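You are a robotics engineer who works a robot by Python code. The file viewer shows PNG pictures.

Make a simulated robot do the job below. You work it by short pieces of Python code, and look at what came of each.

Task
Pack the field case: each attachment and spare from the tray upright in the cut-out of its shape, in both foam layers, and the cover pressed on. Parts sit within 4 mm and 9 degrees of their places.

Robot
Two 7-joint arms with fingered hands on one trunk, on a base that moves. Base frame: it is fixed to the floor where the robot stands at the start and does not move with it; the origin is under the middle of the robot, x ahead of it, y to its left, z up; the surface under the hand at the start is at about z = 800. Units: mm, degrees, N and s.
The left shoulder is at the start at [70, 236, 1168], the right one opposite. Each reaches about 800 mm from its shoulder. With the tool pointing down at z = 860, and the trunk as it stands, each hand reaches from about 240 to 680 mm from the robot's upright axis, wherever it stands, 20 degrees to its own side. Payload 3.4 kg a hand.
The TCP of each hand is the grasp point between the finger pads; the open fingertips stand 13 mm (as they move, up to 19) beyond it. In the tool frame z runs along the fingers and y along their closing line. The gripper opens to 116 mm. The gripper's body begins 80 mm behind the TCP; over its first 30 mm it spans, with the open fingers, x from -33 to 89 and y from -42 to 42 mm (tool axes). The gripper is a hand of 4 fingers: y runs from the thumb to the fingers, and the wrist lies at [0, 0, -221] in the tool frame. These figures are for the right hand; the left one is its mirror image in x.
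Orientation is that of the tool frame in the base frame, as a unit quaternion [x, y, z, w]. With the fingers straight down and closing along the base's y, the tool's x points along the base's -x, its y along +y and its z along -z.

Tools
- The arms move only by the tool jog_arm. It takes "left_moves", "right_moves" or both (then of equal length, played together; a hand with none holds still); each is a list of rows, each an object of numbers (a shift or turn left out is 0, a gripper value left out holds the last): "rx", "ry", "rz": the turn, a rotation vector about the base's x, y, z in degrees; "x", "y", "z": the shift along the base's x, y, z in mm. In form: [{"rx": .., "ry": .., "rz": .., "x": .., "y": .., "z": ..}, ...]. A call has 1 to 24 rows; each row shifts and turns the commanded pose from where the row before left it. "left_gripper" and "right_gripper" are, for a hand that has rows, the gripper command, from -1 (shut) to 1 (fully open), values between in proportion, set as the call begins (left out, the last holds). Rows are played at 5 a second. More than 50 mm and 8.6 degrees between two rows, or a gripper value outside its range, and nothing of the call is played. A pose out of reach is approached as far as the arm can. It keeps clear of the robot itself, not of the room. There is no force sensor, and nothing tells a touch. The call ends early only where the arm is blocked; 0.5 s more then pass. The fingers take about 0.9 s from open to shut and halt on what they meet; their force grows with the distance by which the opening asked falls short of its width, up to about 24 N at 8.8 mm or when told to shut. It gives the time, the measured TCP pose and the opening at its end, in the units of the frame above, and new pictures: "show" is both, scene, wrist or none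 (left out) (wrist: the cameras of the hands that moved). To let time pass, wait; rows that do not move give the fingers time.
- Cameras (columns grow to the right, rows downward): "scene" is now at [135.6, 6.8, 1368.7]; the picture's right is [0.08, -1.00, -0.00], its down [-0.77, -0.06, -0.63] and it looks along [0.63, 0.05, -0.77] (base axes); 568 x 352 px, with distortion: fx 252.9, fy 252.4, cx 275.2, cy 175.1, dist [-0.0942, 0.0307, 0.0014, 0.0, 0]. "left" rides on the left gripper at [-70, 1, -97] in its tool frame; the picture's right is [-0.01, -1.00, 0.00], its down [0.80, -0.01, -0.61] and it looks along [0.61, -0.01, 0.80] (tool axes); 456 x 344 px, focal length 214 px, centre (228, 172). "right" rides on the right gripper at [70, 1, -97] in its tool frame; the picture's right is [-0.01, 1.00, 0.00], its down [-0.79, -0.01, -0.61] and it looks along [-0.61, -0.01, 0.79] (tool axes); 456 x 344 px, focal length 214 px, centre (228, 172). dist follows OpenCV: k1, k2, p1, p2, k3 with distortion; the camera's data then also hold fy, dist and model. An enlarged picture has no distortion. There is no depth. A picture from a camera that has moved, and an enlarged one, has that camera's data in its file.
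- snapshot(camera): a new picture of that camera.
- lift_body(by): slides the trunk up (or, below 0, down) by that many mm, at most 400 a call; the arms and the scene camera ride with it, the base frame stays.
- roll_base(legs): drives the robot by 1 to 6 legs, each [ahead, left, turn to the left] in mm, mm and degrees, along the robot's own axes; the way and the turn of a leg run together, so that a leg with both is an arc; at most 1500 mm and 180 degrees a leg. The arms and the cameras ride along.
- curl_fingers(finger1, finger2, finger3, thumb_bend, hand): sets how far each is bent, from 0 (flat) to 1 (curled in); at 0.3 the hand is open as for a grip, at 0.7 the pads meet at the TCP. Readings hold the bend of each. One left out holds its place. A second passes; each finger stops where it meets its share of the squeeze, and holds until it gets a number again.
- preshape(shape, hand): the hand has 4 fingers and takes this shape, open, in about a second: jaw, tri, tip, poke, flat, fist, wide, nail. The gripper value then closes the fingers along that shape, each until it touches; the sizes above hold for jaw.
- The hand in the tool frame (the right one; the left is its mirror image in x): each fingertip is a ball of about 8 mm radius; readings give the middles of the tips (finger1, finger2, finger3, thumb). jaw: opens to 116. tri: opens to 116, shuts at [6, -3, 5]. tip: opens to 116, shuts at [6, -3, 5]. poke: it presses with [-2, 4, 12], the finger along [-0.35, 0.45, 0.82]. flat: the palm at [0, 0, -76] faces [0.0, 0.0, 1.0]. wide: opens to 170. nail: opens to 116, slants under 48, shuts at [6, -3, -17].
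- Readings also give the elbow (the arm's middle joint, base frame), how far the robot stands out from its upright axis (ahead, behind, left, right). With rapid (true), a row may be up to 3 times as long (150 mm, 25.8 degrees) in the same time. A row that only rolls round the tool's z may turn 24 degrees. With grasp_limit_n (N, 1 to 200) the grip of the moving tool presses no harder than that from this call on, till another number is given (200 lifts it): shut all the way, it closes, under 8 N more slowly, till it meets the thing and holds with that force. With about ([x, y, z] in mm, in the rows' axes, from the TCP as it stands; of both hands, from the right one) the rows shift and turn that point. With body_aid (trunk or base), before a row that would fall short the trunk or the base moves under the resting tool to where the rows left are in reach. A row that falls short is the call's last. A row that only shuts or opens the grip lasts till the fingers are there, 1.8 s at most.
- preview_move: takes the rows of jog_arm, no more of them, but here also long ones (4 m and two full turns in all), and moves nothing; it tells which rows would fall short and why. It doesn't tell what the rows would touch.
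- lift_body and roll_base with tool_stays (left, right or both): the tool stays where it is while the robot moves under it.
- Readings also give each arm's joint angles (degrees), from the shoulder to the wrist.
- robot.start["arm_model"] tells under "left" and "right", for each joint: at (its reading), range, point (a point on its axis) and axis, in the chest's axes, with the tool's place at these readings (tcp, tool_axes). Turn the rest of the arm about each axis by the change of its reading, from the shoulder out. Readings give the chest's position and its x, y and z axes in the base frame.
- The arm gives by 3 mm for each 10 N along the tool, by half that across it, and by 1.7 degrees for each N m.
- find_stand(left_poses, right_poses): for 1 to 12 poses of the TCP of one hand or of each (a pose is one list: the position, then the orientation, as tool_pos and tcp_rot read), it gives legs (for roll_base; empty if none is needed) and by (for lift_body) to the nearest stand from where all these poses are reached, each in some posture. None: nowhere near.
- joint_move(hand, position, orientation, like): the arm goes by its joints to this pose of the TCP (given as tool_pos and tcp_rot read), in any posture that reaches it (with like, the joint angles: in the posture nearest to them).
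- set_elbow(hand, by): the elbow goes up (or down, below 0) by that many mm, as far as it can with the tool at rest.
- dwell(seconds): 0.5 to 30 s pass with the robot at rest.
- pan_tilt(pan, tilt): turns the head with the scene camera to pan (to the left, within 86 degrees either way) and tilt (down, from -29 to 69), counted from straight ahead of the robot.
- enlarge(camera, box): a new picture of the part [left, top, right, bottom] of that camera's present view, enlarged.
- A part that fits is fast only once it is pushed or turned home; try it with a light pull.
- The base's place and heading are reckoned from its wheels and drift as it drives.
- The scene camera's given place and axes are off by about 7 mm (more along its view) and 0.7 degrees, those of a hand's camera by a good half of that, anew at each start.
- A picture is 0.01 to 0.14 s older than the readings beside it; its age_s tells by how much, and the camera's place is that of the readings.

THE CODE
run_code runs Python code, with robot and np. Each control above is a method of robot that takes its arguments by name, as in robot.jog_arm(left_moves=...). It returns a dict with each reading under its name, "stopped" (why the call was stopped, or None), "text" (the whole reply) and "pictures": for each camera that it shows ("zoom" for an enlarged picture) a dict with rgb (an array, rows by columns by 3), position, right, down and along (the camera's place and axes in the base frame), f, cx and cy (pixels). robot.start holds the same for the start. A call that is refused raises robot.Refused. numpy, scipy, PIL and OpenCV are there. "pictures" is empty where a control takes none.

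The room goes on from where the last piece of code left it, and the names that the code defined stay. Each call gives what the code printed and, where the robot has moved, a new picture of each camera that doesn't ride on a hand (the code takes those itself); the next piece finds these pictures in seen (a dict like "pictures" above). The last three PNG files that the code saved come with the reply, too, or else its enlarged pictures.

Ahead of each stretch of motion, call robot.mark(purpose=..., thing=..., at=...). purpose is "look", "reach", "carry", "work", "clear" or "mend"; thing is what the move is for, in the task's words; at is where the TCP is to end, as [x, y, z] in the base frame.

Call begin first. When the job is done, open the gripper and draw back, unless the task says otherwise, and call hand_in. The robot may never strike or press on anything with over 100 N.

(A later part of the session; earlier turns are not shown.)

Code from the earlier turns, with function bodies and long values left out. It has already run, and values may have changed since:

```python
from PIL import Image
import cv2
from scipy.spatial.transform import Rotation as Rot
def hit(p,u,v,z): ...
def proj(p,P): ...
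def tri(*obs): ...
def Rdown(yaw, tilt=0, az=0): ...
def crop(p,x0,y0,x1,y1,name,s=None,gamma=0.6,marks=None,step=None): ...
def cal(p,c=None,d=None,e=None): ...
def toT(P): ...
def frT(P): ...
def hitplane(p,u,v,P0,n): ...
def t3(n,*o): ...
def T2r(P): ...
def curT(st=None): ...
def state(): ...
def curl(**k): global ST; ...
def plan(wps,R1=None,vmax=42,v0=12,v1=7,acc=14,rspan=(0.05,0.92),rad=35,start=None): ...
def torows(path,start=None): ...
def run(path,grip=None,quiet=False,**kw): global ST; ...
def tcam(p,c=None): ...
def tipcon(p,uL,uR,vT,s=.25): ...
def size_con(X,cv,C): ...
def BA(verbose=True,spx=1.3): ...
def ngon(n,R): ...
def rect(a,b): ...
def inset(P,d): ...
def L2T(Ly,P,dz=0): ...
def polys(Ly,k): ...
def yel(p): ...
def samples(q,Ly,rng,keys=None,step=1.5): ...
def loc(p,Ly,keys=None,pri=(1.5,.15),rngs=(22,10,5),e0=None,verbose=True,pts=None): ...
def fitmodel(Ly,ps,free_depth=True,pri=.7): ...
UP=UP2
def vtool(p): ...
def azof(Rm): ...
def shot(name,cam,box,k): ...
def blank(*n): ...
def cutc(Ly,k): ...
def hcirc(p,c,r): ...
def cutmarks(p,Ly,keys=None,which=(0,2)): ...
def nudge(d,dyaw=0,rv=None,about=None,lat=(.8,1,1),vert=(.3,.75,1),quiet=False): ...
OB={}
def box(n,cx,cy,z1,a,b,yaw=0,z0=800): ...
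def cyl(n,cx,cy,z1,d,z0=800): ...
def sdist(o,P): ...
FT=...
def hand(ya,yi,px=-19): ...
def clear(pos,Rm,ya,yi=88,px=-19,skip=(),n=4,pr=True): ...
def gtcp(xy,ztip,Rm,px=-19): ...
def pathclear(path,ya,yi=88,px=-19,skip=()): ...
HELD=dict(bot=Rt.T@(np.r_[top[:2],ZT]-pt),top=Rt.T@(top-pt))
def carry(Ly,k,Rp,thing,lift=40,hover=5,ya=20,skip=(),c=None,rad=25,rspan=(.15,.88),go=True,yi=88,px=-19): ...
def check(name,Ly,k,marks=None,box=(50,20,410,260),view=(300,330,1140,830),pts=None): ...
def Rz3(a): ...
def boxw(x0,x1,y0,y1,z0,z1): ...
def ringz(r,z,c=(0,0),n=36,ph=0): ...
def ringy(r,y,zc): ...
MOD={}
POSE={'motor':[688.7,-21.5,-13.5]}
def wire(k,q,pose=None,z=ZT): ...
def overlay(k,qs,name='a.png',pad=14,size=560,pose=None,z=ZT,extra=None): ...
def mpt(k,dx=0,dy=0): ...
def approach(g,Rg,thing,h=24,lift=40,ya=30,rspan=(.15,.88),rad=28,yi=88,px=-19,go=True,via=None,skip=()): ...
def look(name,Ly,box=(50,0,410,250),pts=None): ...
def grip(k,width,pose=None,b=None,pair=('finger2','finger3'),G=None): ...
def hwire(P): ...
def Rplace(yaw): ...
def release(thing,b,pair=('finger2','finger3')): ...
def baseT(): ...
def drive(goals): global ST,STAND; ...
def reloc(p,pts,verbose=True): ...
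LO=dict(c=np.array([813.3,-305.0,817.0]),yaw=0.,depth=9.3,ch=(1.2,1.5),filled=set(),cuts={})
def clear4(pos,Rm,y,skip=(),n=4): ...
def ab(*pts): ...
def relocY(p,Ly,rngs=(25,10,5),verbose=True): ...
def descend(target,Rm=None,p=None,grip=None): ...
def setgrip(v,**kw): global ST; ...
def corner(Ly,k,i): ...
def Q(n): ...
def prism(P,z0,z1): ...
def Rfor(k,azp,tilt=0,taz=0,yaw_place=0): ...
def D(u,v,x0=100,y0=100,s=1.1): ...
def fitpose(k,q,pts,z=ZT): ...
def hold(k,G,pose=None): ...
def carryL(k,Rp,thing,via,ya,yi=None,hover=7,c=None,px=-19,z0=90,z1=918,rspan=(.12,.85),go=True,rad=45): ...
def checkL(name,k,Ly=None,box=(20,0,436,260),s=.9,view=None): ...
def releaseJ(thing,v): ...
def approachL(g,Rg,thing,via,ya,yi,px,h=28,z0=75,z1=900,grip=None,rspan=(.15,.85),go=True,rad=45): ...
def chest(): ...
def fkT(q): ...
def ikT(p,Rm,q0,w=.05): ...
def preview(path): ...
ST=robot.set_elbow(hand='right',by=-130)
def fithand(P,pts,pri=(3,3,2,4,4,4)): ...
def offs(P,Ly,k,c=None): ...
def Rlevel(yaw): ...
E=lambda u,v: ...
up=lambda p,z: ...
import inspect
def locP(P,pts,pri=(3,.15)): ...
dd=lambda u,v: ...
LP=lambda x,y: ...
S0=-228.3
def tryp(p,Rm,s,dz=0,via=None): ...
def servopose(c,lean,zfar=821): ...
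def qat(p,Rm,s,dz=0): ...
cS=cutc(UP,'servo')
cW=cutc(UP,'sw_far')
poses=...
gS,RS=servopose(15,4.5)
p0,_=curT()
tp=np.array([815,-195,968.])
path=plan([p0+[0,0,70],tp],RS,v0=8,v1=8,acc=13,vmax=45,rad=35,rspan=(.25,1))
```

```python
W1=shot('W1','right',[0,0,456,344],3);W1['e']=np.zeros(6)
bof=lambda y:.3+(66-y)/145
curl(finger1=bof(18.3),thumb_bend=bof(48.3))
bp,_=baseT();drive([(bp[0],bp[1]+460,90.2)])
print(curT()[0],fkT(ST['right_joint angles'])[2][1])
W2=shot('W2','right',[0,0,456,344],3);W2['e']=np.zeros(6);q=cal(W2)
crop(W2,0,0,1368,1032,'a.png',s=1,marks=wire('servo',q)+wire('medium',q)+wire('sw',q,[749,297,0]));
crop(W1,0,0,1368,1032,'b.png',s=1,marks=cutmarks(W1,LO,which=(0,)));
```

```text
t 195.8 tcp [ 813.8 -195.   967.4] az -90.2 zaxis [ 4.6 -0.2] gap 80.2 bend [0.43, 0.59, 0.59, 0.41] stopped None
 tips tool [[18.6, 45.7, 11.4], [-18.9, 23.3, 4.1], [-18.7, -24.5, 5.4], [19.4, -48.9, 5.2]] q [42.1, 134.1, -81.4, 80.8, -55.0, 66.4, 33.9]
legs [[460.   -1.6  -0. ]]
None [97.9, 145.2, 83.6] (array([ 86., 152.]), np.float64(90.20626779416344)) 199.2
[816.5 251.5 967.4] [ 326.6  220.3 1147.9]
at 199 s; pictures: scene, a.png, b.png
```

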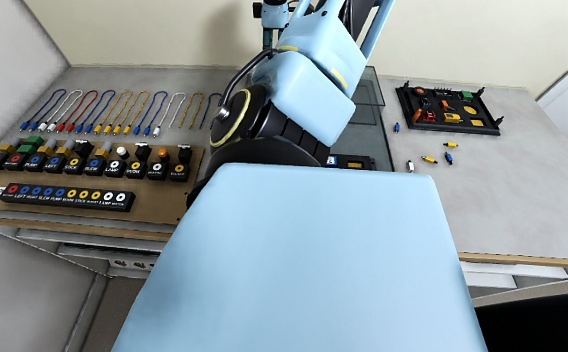

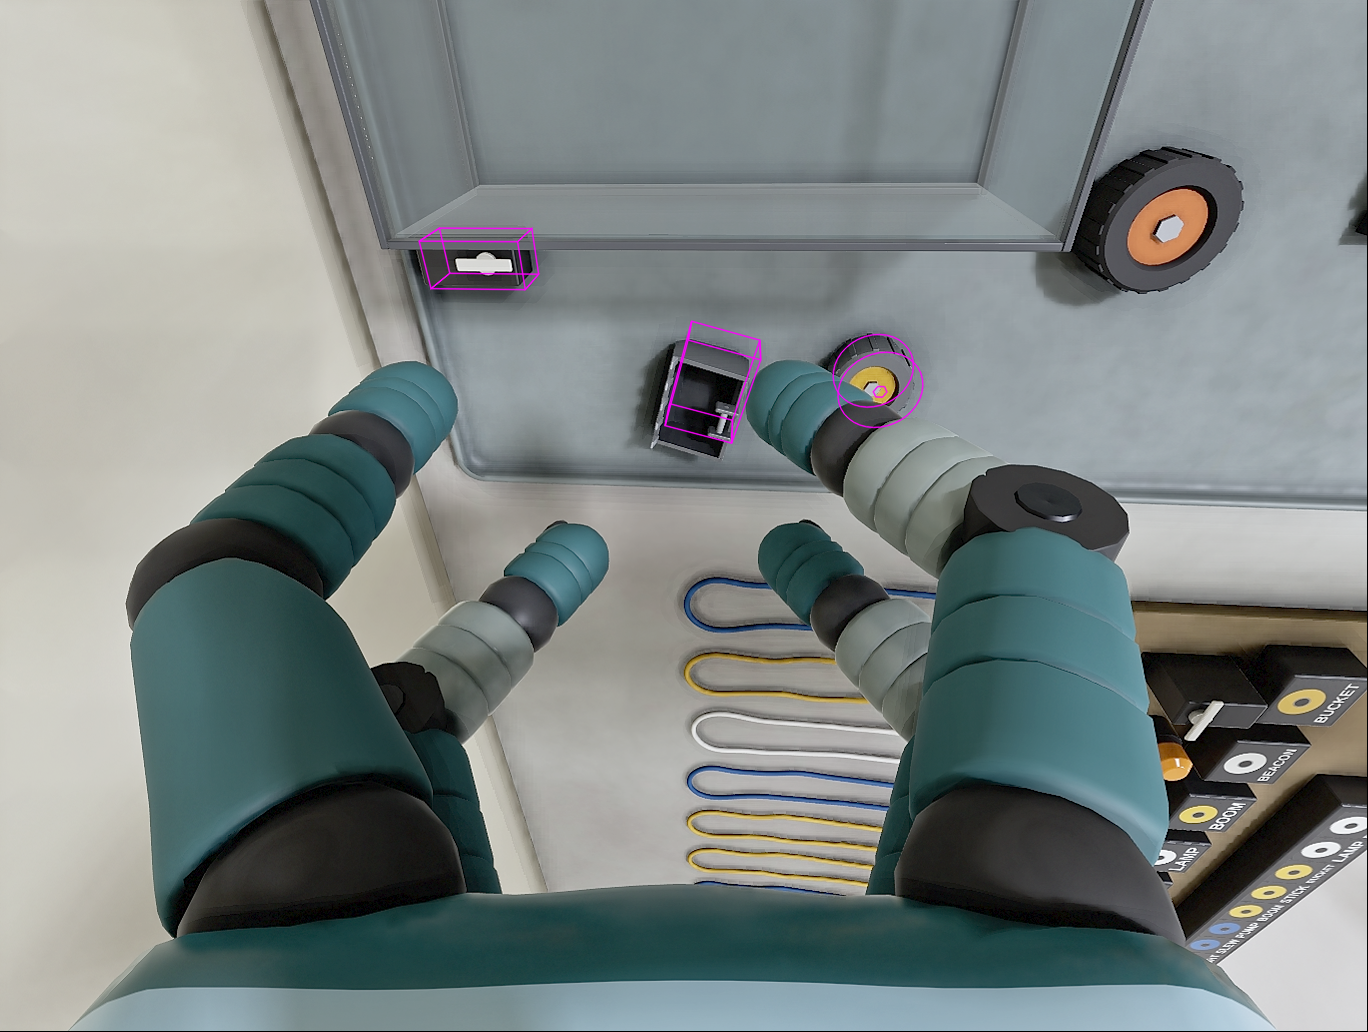

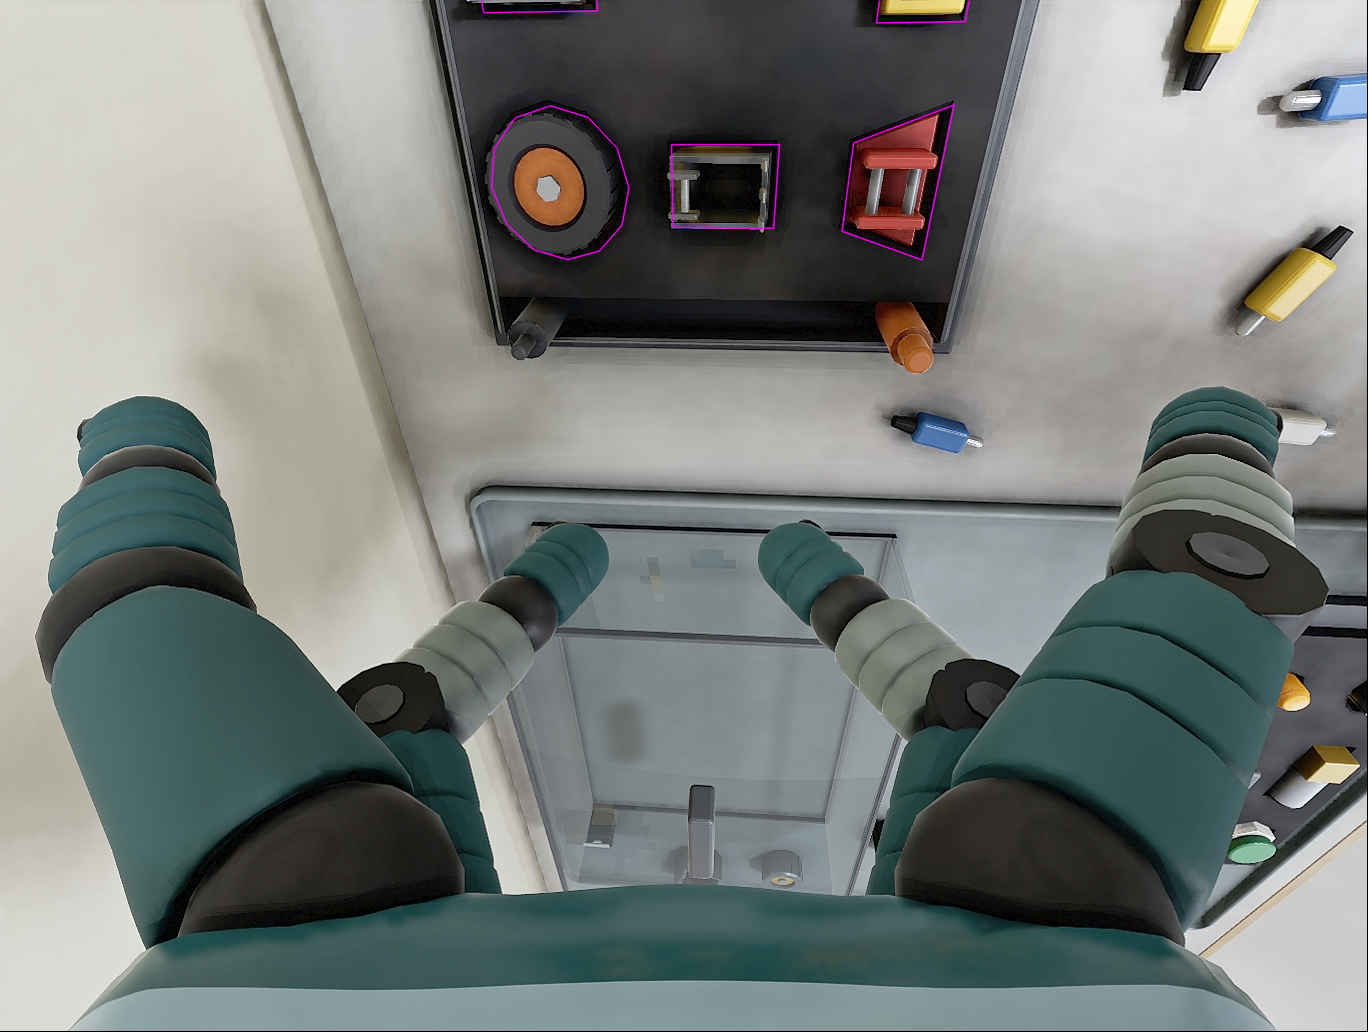

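```python
state()
W3=shot('W3','right',[110,50,330,180],6);W3['e']=np.zeros(6);q=cal(W3)
cov=[proj(q,frT(w)) for w in boxw(718,910,100,228.5,804.2,881)]
rim=[proj(q,frT(np.array([[x,150,z],[x,345,z]]))) for x,z in((934,810),(939,810))]
crop(W3,0,0,1320,780,'a.png',s=1,marks=wire('servo',q)+wire('medium',q)+wire('sw',q,[749,297,0])+cov+rim);
crop(W3,0,0,1320,780,'b.png',s=1);print(MOD['sw'][0][:2],[w[0] for w in MOD['sw']],[w[0] for w in MOD['wheel']])
```

```text
t 199.2 tcp [816.5 251.5 967.4] az -90.3 zaxis [ 4.6 -0.3] gap 53.8 bend [0.62, 0.59, 0.59, 0.41] stopped None
 tips tool [[19.2, 20.0, 5.0], [-18.9, 23.3, 4.1], [-18.7, -24.5, 5.4], [19.4, -48.9, 5.2]] q [42.1, 134.1, -81.4, 80.8, -55.0, 66.4, 34.0]
[[16.8  0.   0. ]
 [16.5  2.9  0. ]] [array([16.8,  0. ,  0. ]), array([16.8,  0. , 18.5]), array([ 2.7,  0. , 19. ])] [array([21.8,  0. ,  0. ]), array([21.8,  0. , 20. ]), array([ 3.5,  0. , 20.3])]
at 199 s; pictures: a.png, b.png
```

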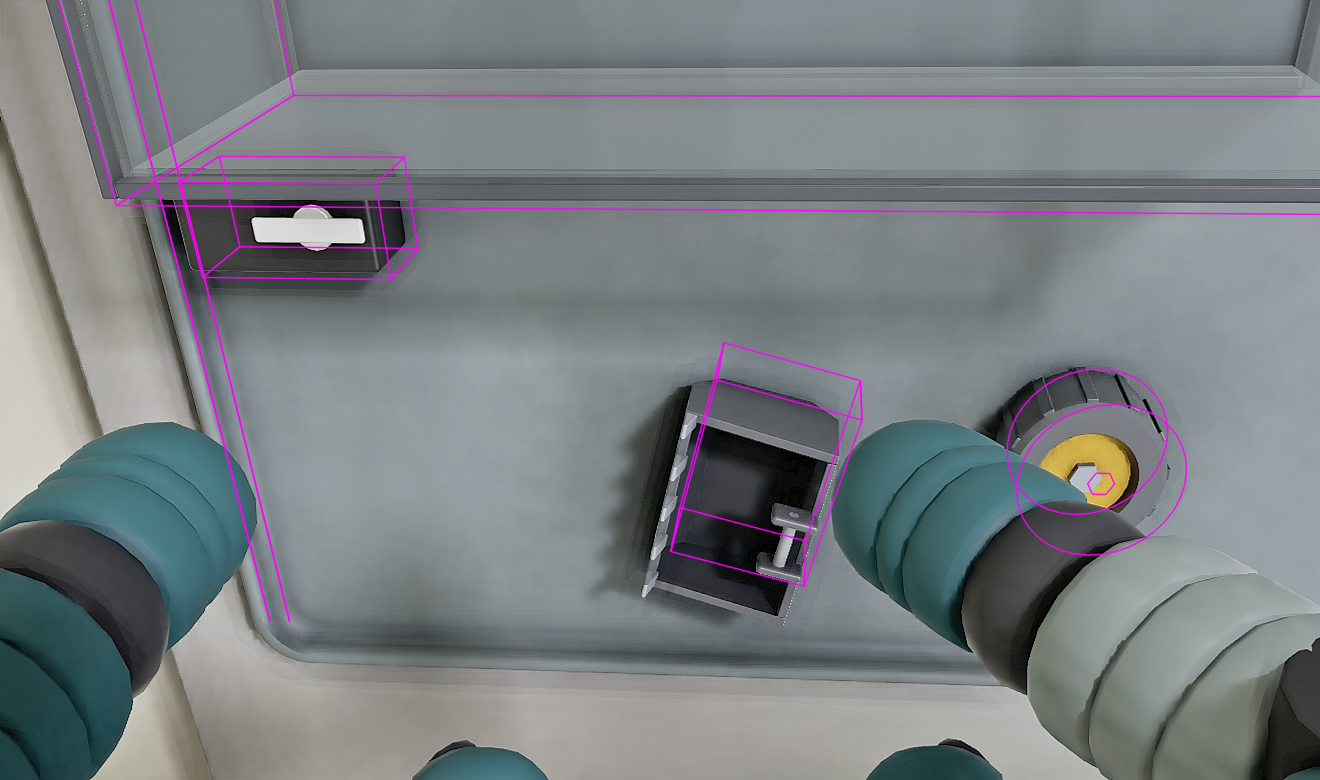

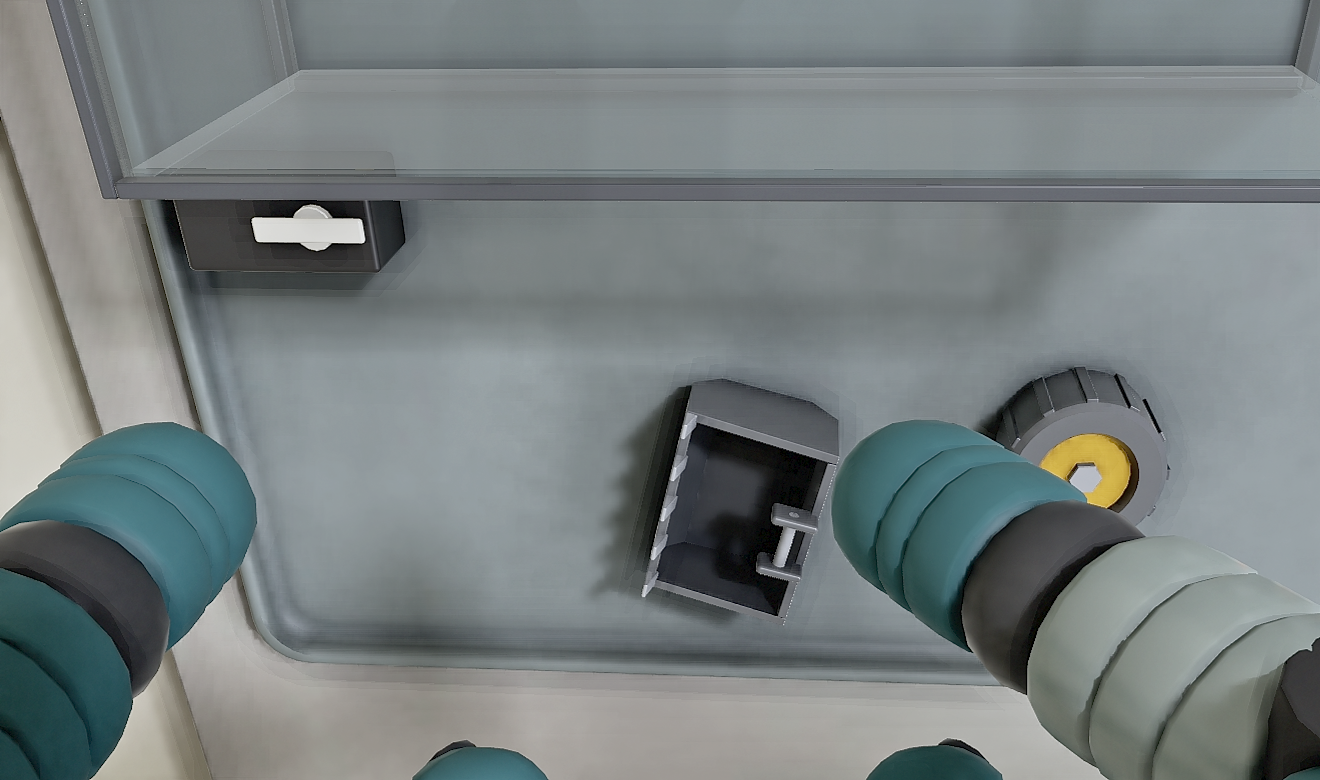

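```python
reloc(W3,[((927.55,257.05,824),(189,269)),((890.05,257.05,824),(379,271)),((890.05,257.05,804.2),(406,242)),((749,297,823.2),(1085,477)),((910,228.5,881),(103,197))])
q=cal(W3,e=W3['e'])
for n,uv,z in (('medium top far-right',(690,414),824.7),('near-right',(839,458),824.7),('near-left',(783,620),824.7),('far-left',(649,585),824.7)):
    print(n,toT(hit(q,*uv,z)) if False else toT(hitplane(q,uv,z)) if False else '')
print(curT()[0],fkT(ST['right_joint angles'])[2][1])
```

```text
drift [ 3.44 -5.82  3.19] e [-0.09  0.8  -1.17 -0.06  0.03  0.03] res [1.6 1.1 0.7 1.2 1.6]
medium top far-right 
near-right 
near-left 
far-left 
[814.  251.9 967.4] [ 324.3  219.1 1147.9]
at 199 s; pictures: none, as the robot has not moved
```

```python
def hT(q,uv,z): return toT(hitplane(q,uv[0],uv[1],frT([0,0,z]),frT([0,0,1.])))
Cm=np.array([hT(q,uv,824.7) for uv in ((690,414),(839,458),(783,620),(649,585))]);print(Cm,Cm.mean(0),np.linalg.norm(np.roll(Cm,-1,0)-Cm,axis=1),[round(np.degrees(np.arctan2(*(Cm[i]-Cm[j])[1::-1])),1) for i,j in((0,1),(3,2),(3,0),(2,1))])
POSE['medium']=[*Cm.mean(0)[:2],-15];box('medium',*Cm.mean(0)[:2],832,31,41,-15)
def handS():
    """spheres of the hand from the present fingertip readings"""
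    S=[];names=[]
    for nm,t in zip(('f1','f2','f3','th'),TIPS):
        sg=1 if nm in('f1','f2') else -1;y=t[1]*sg;x=t[0]
        v=[np.interp(y,FT[:,0],FT[:,i]) for i in range(6)];ch=[(v[0],v[1],8.3),(v[2],v[3],9.5),(v[4],v[5],13.5),(28.5,-80,13)]
        for a,b in zip(ch[:-1],ch[1:]):
            for tt in np.linspace(0,1,6):
                m=np.array(a)*(1-tt)+np.array(b)*tt;S.append([x,sg*m[0],m[1],m[2]]);names.append(nm)
    for x in (-25,0,25):
        for y in (-34,0,34): S.append([x,y,-85,9]);names.append('body')
    for x in (58,80):
        for y in (-14,14): S.append([x,y,-89,9]);names.append('cam')
    return np.array(S,float),names
_hand0=hand
def hand(ya,yi,px=-19): return handS() if ya is None else _hand0(ya,yi,px)
TIPS=np.array(ST['right_fingertips'])
gS,RS=servopose(14.5,4.5);print(gS);clear(gS,RS,None,n=7)
p0,_=curT();hov=gS+[0,0,30]
path=plan([np.r_[hov[:2],925],hov],RS,v0=10,v1=4,acc=12,vmax=40,rad=40);pathclear(path,None);preview(path+[(gS,RS)])
```

```text
[[830.1 284.4 824.7]
 [799.6 293.2 824.7]
 [810.1 332.7 824.7]
 [840.  324.7 824.7]] [820.  308.7 824.7] [31.8 40.9 31.  41.5] [np.float64(-16.2), np.float64(-15.0), np.float64(76.2), np.float64(75.1)]
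[893.9 268.3 823.2]
[(2.3, 'rimB', 'th'), (3.0, 'tray', 'f1'), (6.7, 'servo', 'th'), (7.1, 'cover', 'f1'), (10.3, 'wall', 'th'), (17.0, 'medium', 'f2'), (57.3, 'rimL', 'f2')]
path clearance [68.7, 63.0, 53.2, 32.4, 15.6, 10.5, 9.6, 8.7] (8.4, 'cover', 'f1')
9 rows; every row is in reach
at 199 s; pictures: scene
```

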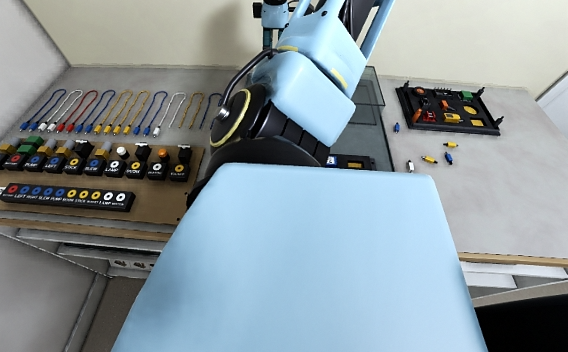

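```python
q2=cal(W2,e=W3['e']);wl=[hT(q2,uv,800.5) for uv in ((266,0),(371,358),(520,830))];print(wl)
assert min(w[0] for w in wl)>961
hov=gS+[-1,1.5,30]
path=plan([np.r_[hov[:2],925],hov],RS,v0=10,v1=4,acc=12,vmax=40,rad=40);preview(path)
robot.mark(purpose='reach',thing='servo',at=T2r(gS).tolist());run(path)
H=shot('H15','right',[20,0,436,260],4);H['e']=np.zeros(6);q=cal(H)
crop(H,0,0,1664,1040,'a.png',s=.85,marks=wire('servo',q)+wire('medium',q));
overlay('servo',[q],name='b.png',size=800,pad=40)
```

```text
[array([970.1, 169.3, 800.5]), array([973.9, 298.7, 800.5]), array([977. , 736.9, 800.5])]
8 rows; every row is in reach
t 201.1 tcp [894.  269.5 853.6] az -90.1 zaxis [ 4.4 -0.2] gap 53.7 bend [0.62, 0.59, 0.59, 0.41] stopped None
 tips tool [[19.2, 20.0, 5.0], [-18.9, 23.3, 4.1], [-18.7, -24.5, 5.4], [19.4, -48.9, 5.2]] q [45.5, 103.5, -95.4, 41.5, -45.8, 63.8, 19.3]
 err [ 1.1 -0.3  0.4] [-0.2  0.1 -0.1]
crop origin 567.0 240.0 scale 2.073
at 201 s; pictures: scene, a.png, b.png
```

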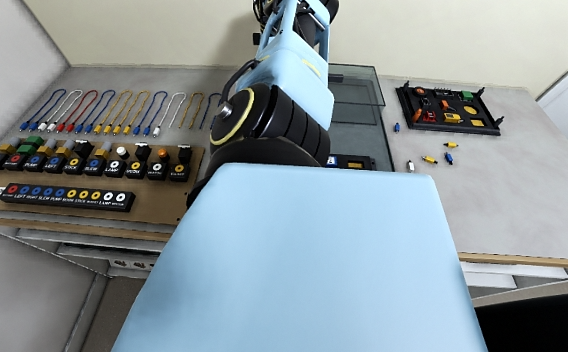

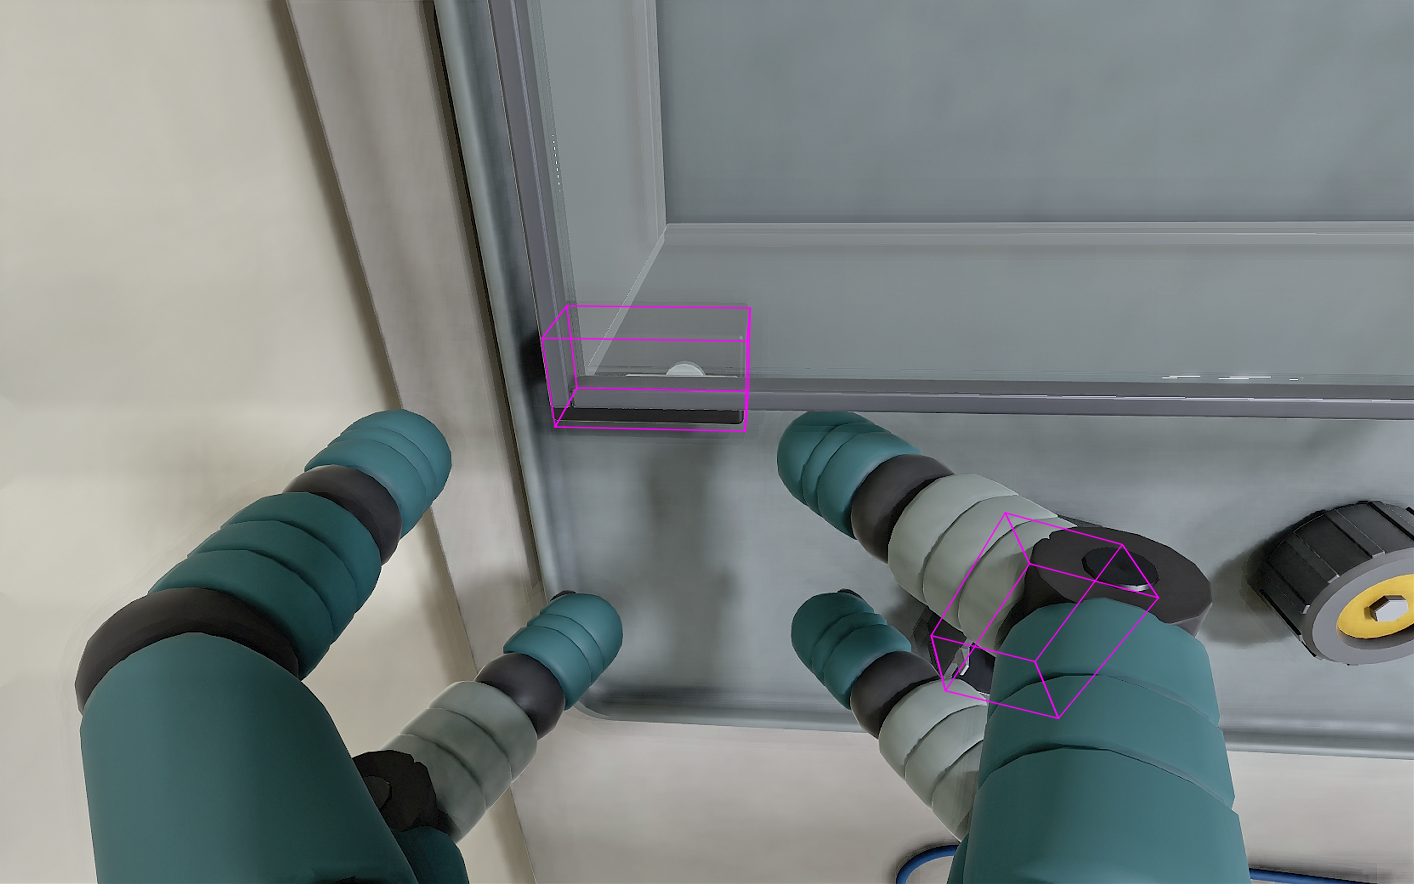

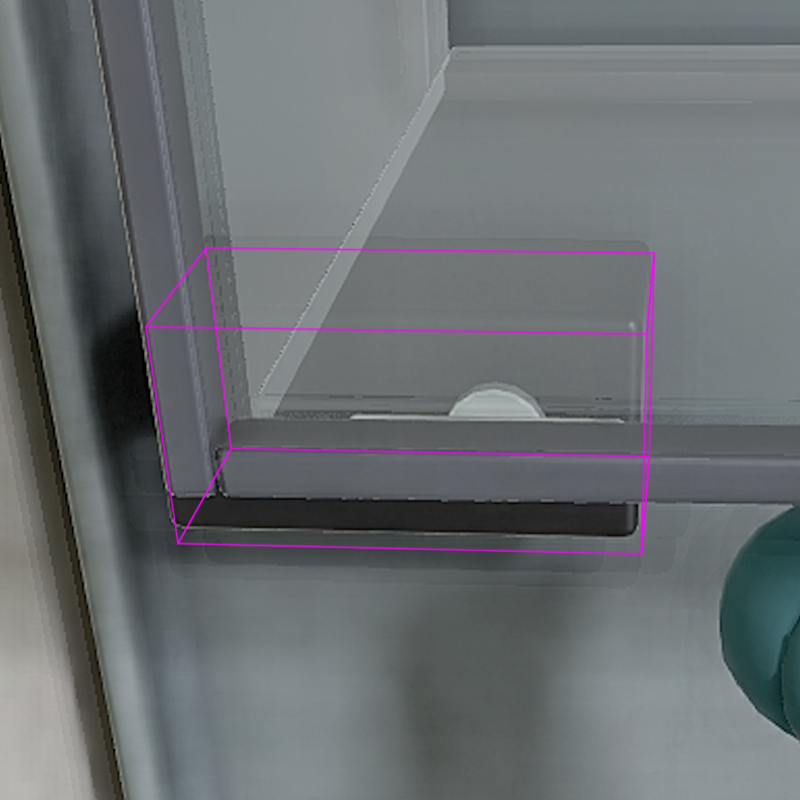

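```python
d2=lambda u,v:D(u,v,567,240,2.073)
locP(H,[((927.55,257.05,824),d2(173,529)),((890.05,257.05,824),d2(639,537)),((890.05,239.55,824),d2(640,321)),((890.05,239.55,804.2),d2(650,241))],pri=(2,.1))
g=gS+[0,-.3,.6]
descend(g,RS,H)
G=shot('G15','right',[20,0,436,260],4);G['e']=H['e'].copy();qg=cal(G,e=G['e'])
crop(G,300,200,1300,900,'a.png',s=1.3,marks=wire('servo',qg));
pt,Rt=vtool(G);print(pt,'tips',(pt+np.array(ST['right_fingertips'])@Rt.T)[[0,3]])
```

```text
e [ 0.3  1.1 -0.1 -0.   0.  -0. ] res [ 0.5  0.3 -1.   1.4  0.7 -0.8 -0.3 -0.5]
vision tcp [894.8 269.5 854.4] az -90.1
shift [ -0.9  -1.5 -30.5] turn [ 0.  -0.   0.1]
t 202.4 tcp [893.  268.8 823.3] az -90.1 zaxis [ 4.6 -0.4] gap 53.7 bend [0.62, 0.59, 0.59, 0.41] stopped None
 tips tool [[19.2, 20.0, 5.0], [-18.9, 23.3, 4.1], [-18.7, -24.5, 5.4], [19.4, -48.9, 5.2]] q [46.4, 99.5, -103.1, 38.6, -39.1, 60.2, 16.8]
 err [-0.1  0.8  0.2] [-0.1 -0.2 -0.1]
[893.2 269.1 823.8] tips [[873.6 249.9 817.3]
 [942.3 249.6 822.6]]
at 202 s; pictures: scene, a.png
```

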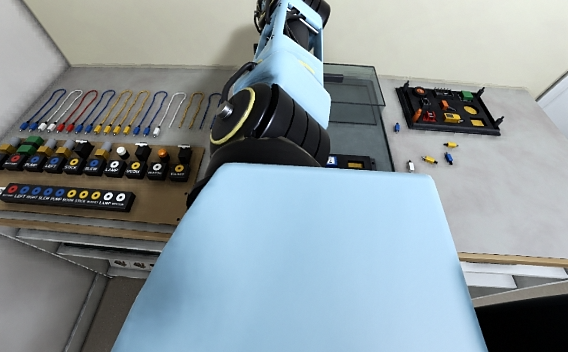

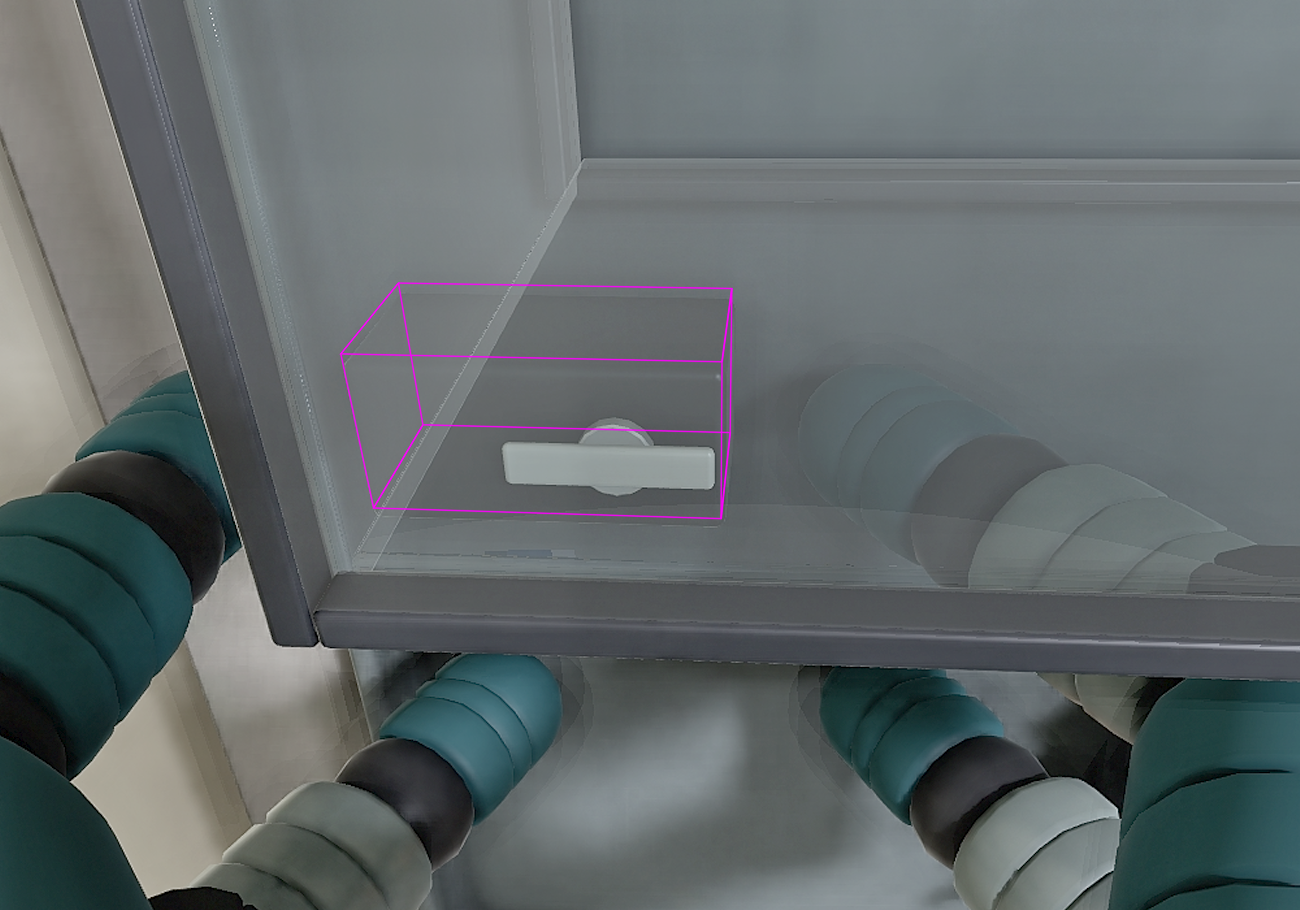

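```python
im=crop(G,540,390,900,640,None,s=3.6,gamma=1).astype(float);lo,hi=np.percentile(im,[1,88]);im=np.clip((im-lo)/(hi-lo),0,1)*255
im=im.astype(np.uint8).copy()
for m in wire('servo',qg):
    for u in m: cv2.drawMarker(im,tuple(np.round((u-[540,390])*3.6).astype(int).tolist()),(255,0,255),cv2.MARKER_CROSS,14,1)
Image.fromarray(im).save('a.png')
qa,qb=Q('H8'),Q('G8')
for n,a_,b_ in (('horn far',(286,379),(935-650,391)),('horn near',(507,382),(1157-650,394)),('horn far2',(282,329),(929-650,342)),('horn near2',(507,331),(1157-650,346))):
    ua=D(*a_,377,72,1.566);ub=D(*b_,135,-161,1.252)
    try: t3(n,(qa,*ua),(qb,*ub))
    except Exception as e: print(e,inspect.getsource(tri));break
```

```text
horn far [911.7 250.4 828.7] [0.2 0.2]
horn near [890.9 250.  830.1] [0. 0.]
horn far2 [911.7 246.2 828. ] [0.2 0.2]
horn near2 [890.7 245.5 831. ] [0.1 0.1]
at 202 s; pictures: a.png
```

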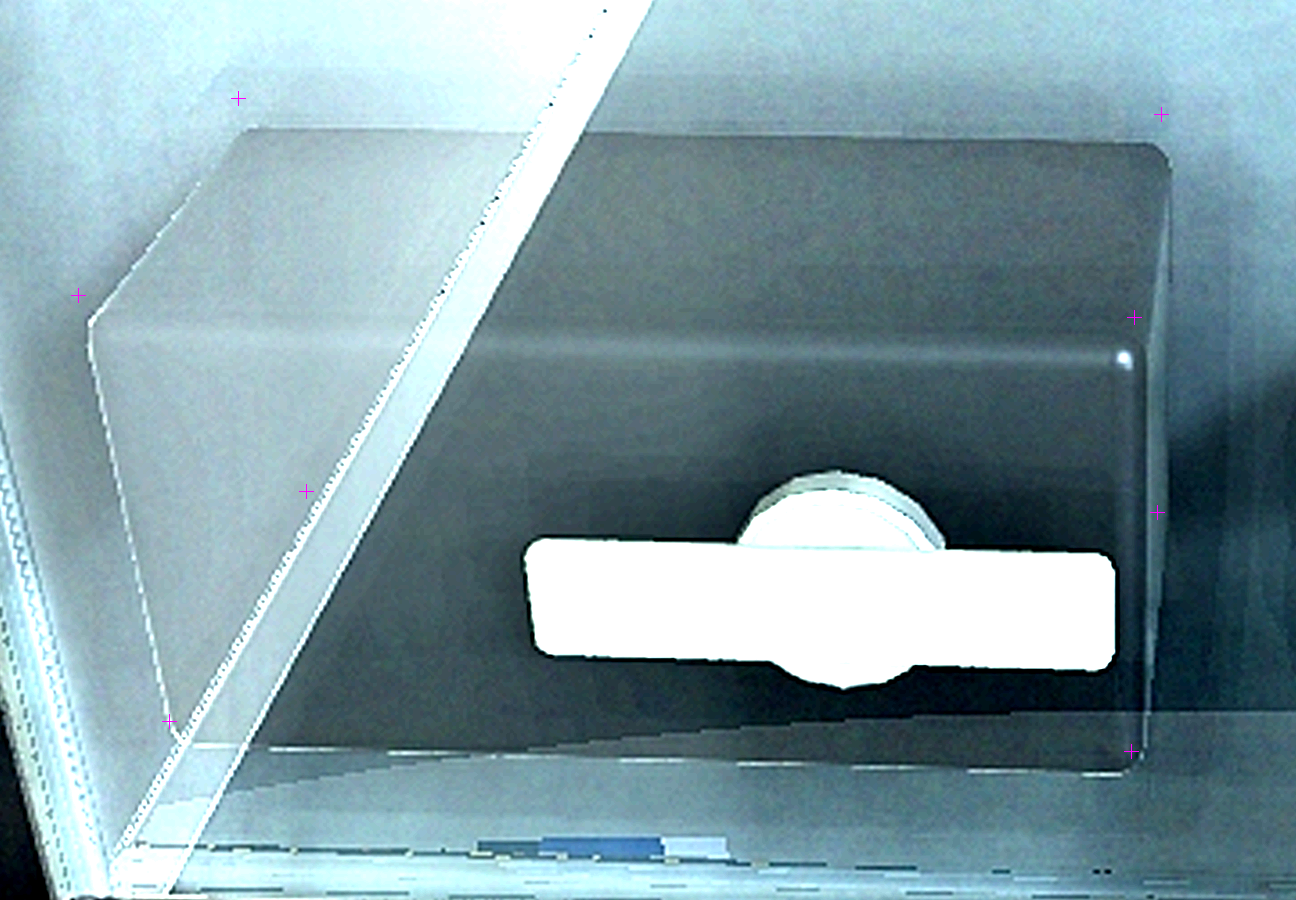

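```python
d2=lambda u,v:D(u,v,540,390,3.6)
locP(G,[((927.55,257.05,824),d2(174,745)),((890.05,257.05,824),d2(1143,778)),((890.05,239.55,824),d2(1145,343)),((890.05,239.55,804.2),d2(1172,144)),((927.55,239.55,824),d2(86,322)),((927.55,239.55,804.2),d2(245,127))],pri=(2,.1))
nudge([.5,-.3,-1.7],lat=(1,),vert=(1,))
G1=shot('G15a','right',[20,0,436,260],4);G1['e']=G['e'].copy();qg=cal(G1,e=G1['e'])
pt,Rt=vtool(G1);print(pt,'tips',(pt+np.array(ST['right_fingertips'])@Rt.T)[[0,3]])
def contrast(P,box,s,marks,name='a.png',pc=(1,88)):
    im=crop(P,*box,None,s=s,gamma=1).astype(float);lo,hi=np.percentile(im,pc);im=(np.clip((im-lo)/(hi-lo),0,1)*255).astype(np.uint8).copy()
    for m in marks:
        for u in np.atleast_2d(m): cv2.drawMarker(im,tuple(np.round((u-box[:2])*s).astype(int).tolist()),(255,0,255),cv2.MARKER_CROSS,14,1)
    Image.fromarray(im).save(name)
contrast(G1,(540,390,900,640),3.6,wire('servo',qg))
```

```text
e [-0.1  0.   0.1  0.   0.  -0. ] res [ 0.7  0.9 -0.5  0.1 -0.1  0.8 -0.4 -1.5  0.1  0.3  0.1 -1.1]
vision tcp [893.6 268.4 822.9] az -90.1
t 202.9 tcp [893.5 266.5 821.3] az -90.1 zaxis [ 4.6 -0.4] gap 53.7 bend [0.62, 0.59, 0.59, 0.41] stopped None
 tips tool [[19.2, 20.0, 5.0], [-18.9, 23.3, 4.1], [-18.7, -24.5, 5.4], [19.4, -48.9, 5.2]] q [46.4, 99.3, -103.7, 38.4, -38.5, 60.1, 16.5]
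 err [-0.  -2.  -0.3] [0. 0. 0.]
[894.4 267.1 821.6] tips [[874.8 247.9 815.1]
 [943.5 247.6 820.6]]
at 203 s; pictures: scene, a.png
```

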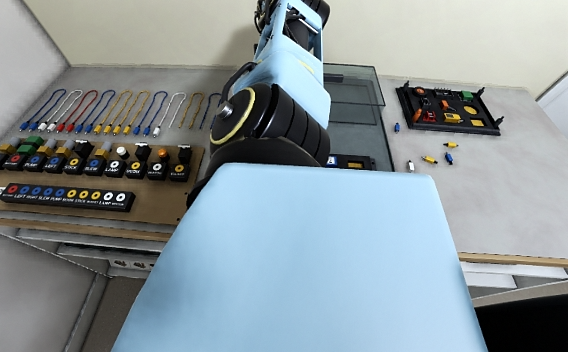

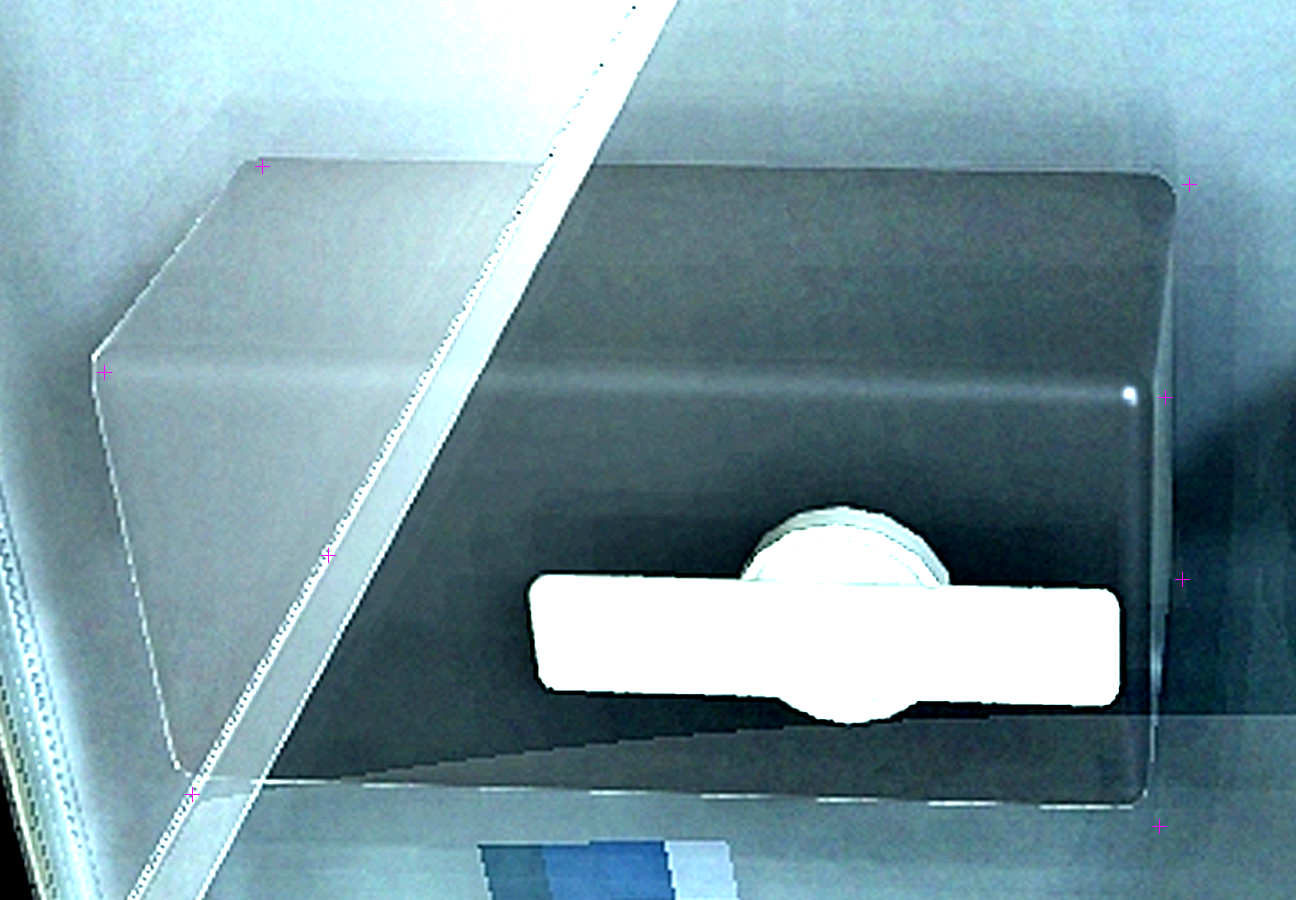

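```python
locP(G1,[((927.55,257.05,824),d2(177,777)),((890.05,257.05,824),d2(1149,810)),((890.05,239.55,824),d2(1150,378)),((890.05,239.55,804.2),d2(1176,175)),((927.55,239.55,824),d2(90,357)),((927.55,239.55,804.2),d2(243,158))],pri=(2,.1))
curl(finger1=.775,thumb_bend=.57)
hold('servo',G1)
G2=shot('G15b','right',[20,0,436,260],4)
contrast(G2,(500,390,1000,680),2.7,hwire(G2))
t=np.array(ST['right_fingertips']);print('gap',t[0,1]-t[3,1]-16)
```

```text
e [0.4 0.5 0.2 0.  0.  0. ] res [ 0.4  0.9 -1.   0.6 -0.2  0.9 -0.1 -1.4 -0.3 -0.1  1.6 -1.4]
vision tcp [893.8 267.6 821.9] az -90.1
t 204.3 tcp [893.1 265.9 823.4] az -90.1 zaxis [ 4.5 -0.1] gap 33.8 bend [0.64, 0.59, 0.59, 0.54] stopped None
 tips tool [[18.3, 17.3, 3.7], [-18.9, 23.3, 4.1], [-18.7, -24.5, 5.4], [17.3, -32.1, 5.5]] q [46.5, 99.2, -103.9, 37.9, -38.1, 60.3, 16.1]
held [ 19.1 -13.5  19. ]
gap 33.400000000000006
at 204 s; pictures: scene, a.png
```

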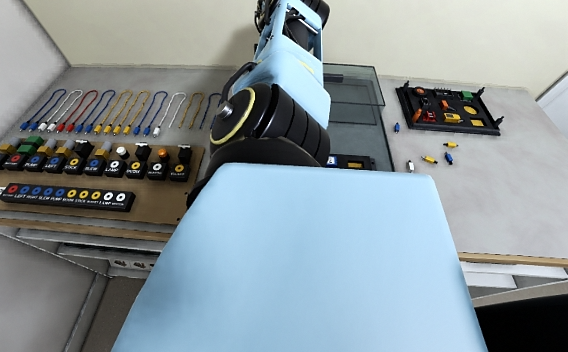

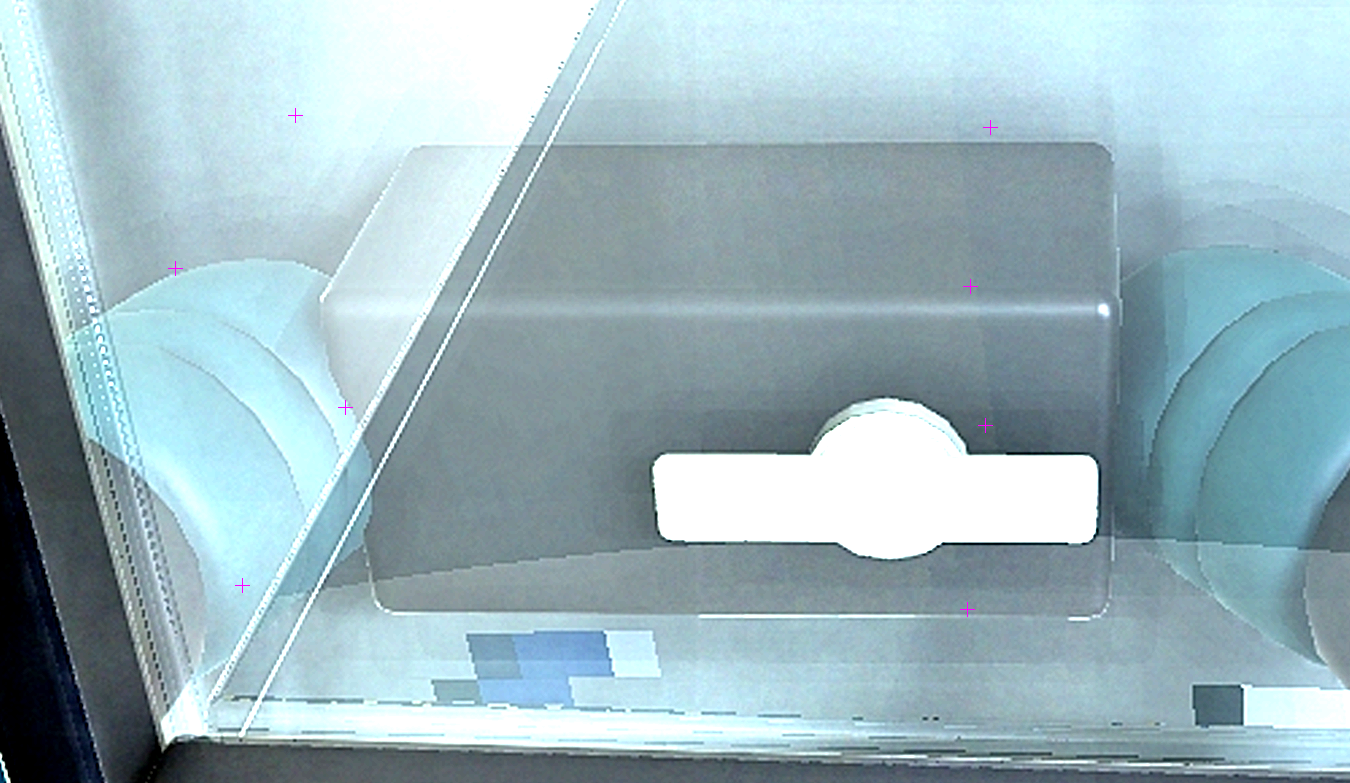

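```python
d2=lambda u,v:D(u,v,500,390,2.7)
HELD['bot'][1]+=6.7
fithand(G2,[((-18.75,8.75,19.8),d2(1110,620)),((18.75,8.75,19.8),d2(376,614)),((-18.75,-8.75,19.8),d2(1118,303)),((18.75,-8.75,19.8),d2(319,298)),((-18.75,-8.75,0),d2(1114,142)),((18.75,-8.75,0),d2(410,145))])
print(HELD['bot'],np.degrees(Rot.from_matrix(curT()[1]@HELD['R']).as_rotvec()))
del OB['servo'];TIPS=np.array(ST['right_fingertips'])
cS=cutc(UP,'servo');Rp=Rplace(-90);print(azof(Rp),Rp[:,2])
tgt=cS+[0,0,6]-Rp@HELD['bot'];print(tgt);clear(tgt-[0,0,9],Rp,None,n=6)
S0=fkT(ST['right_joint angles'])[2][1][1]
for s in (-80,-110,-140): print(s,qat(tgt,Rp,s),qat(tgt+[0,0,60],Rp,s))
```

```text
in hand [-0.9  0.2 -0.7  1.3 -0.3 -0.7] res [-1.  1.  0.  0.  1. -1. -0.  0. -1. -0.  1. -1.]
[18.2 -7.  18.3] [ 0.4 -1.1  0.7]
179.17440903506235 [-0.  -0.1 -1. ]
[574.9  32.1 842.4]
[(-1.1, 'upper', 'f1'), (5.4, 'strips', 'f1'), (10.5, 'battery', 'f1'), (13.5, 'tray', 'f1'), (44.0, 'handle', 'f1'), (46.5, 'beacon', 'f1')]
-80 ([-16, 147, -59, 130, -17, 16, 133], np.float64(0.4)) ([18, 147, -66, 133, -56, 40, 163], np.float64(0.3))
-110 ([-19, 147, -53, 127, -18, 19, 139], np.float64(0.4)) ([7, 147, -58, 130, -46, 37, 161], np.float64(0.3))
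-140 ([-22, 147, -47, 123, -18, 21, 143], np.float64(0.3)) ([0, 147, -51, 126, -39, 37, 160], np.float64(0.3))
at 204 s; pictures: none, as the robot has not moved
```

```python
p0,R0=curT()
path=plan([p0+[-2,7,45],p0+[-6,10,100],[850,280,958]],None,v0=6,v1=9,acc=11,vmax=42,rad=25);pathclear(path,None);preview(path)
pts=np.array([p+Rm@HELD['bot'] for p,Rm in path]);print([round(float(sdist(OB['cover'],pts[i:i+1])[0])) for i in range(len(pts))])
robot.mark(purpose='carry',thing='servo',at=T2r(tgt-[0,0,9]).tolist());run(path)
W4=shot('W4','right',[20,0,436,260],4);W4['e']=np.zeros(6)
crop(W4,0,0,1664,1040,'a.png',s=.85,marks=hwire(W4)+wire('medium',cal(W4))+wire('sw',cal(W4),[749,297,0]));
```

```text
path clearance [5.9, 8.0, 13.0, 19.3, 31.1, 46.1, 56.6] (13.0, 'cover', 'f1')
7 rows; every row is in reach
[20, 23, 26, 32, 50, 62, 68]
t 206.3 tcp [851.8 281.4 955.6] az -90.0 zaxis [4.5 0.1] gap 33.8 bend [0.64, 0.59, 0.59, 0.55] stopped None
 tips tool [[18.3, 17.3, 3.7], [-18.9, 23.3, 4.1], [-18.7, -24.5, 5.4], [18.1, -31.1, 4.7]] q [41.1, 123.2, -77.9, 66.6, -56.2, 70.0, 32.3]
 err [ 1.8  1.4 -2.4] [ 0.2 -0.1  0.1]
at 206 s; pictures: scene, a.png
```

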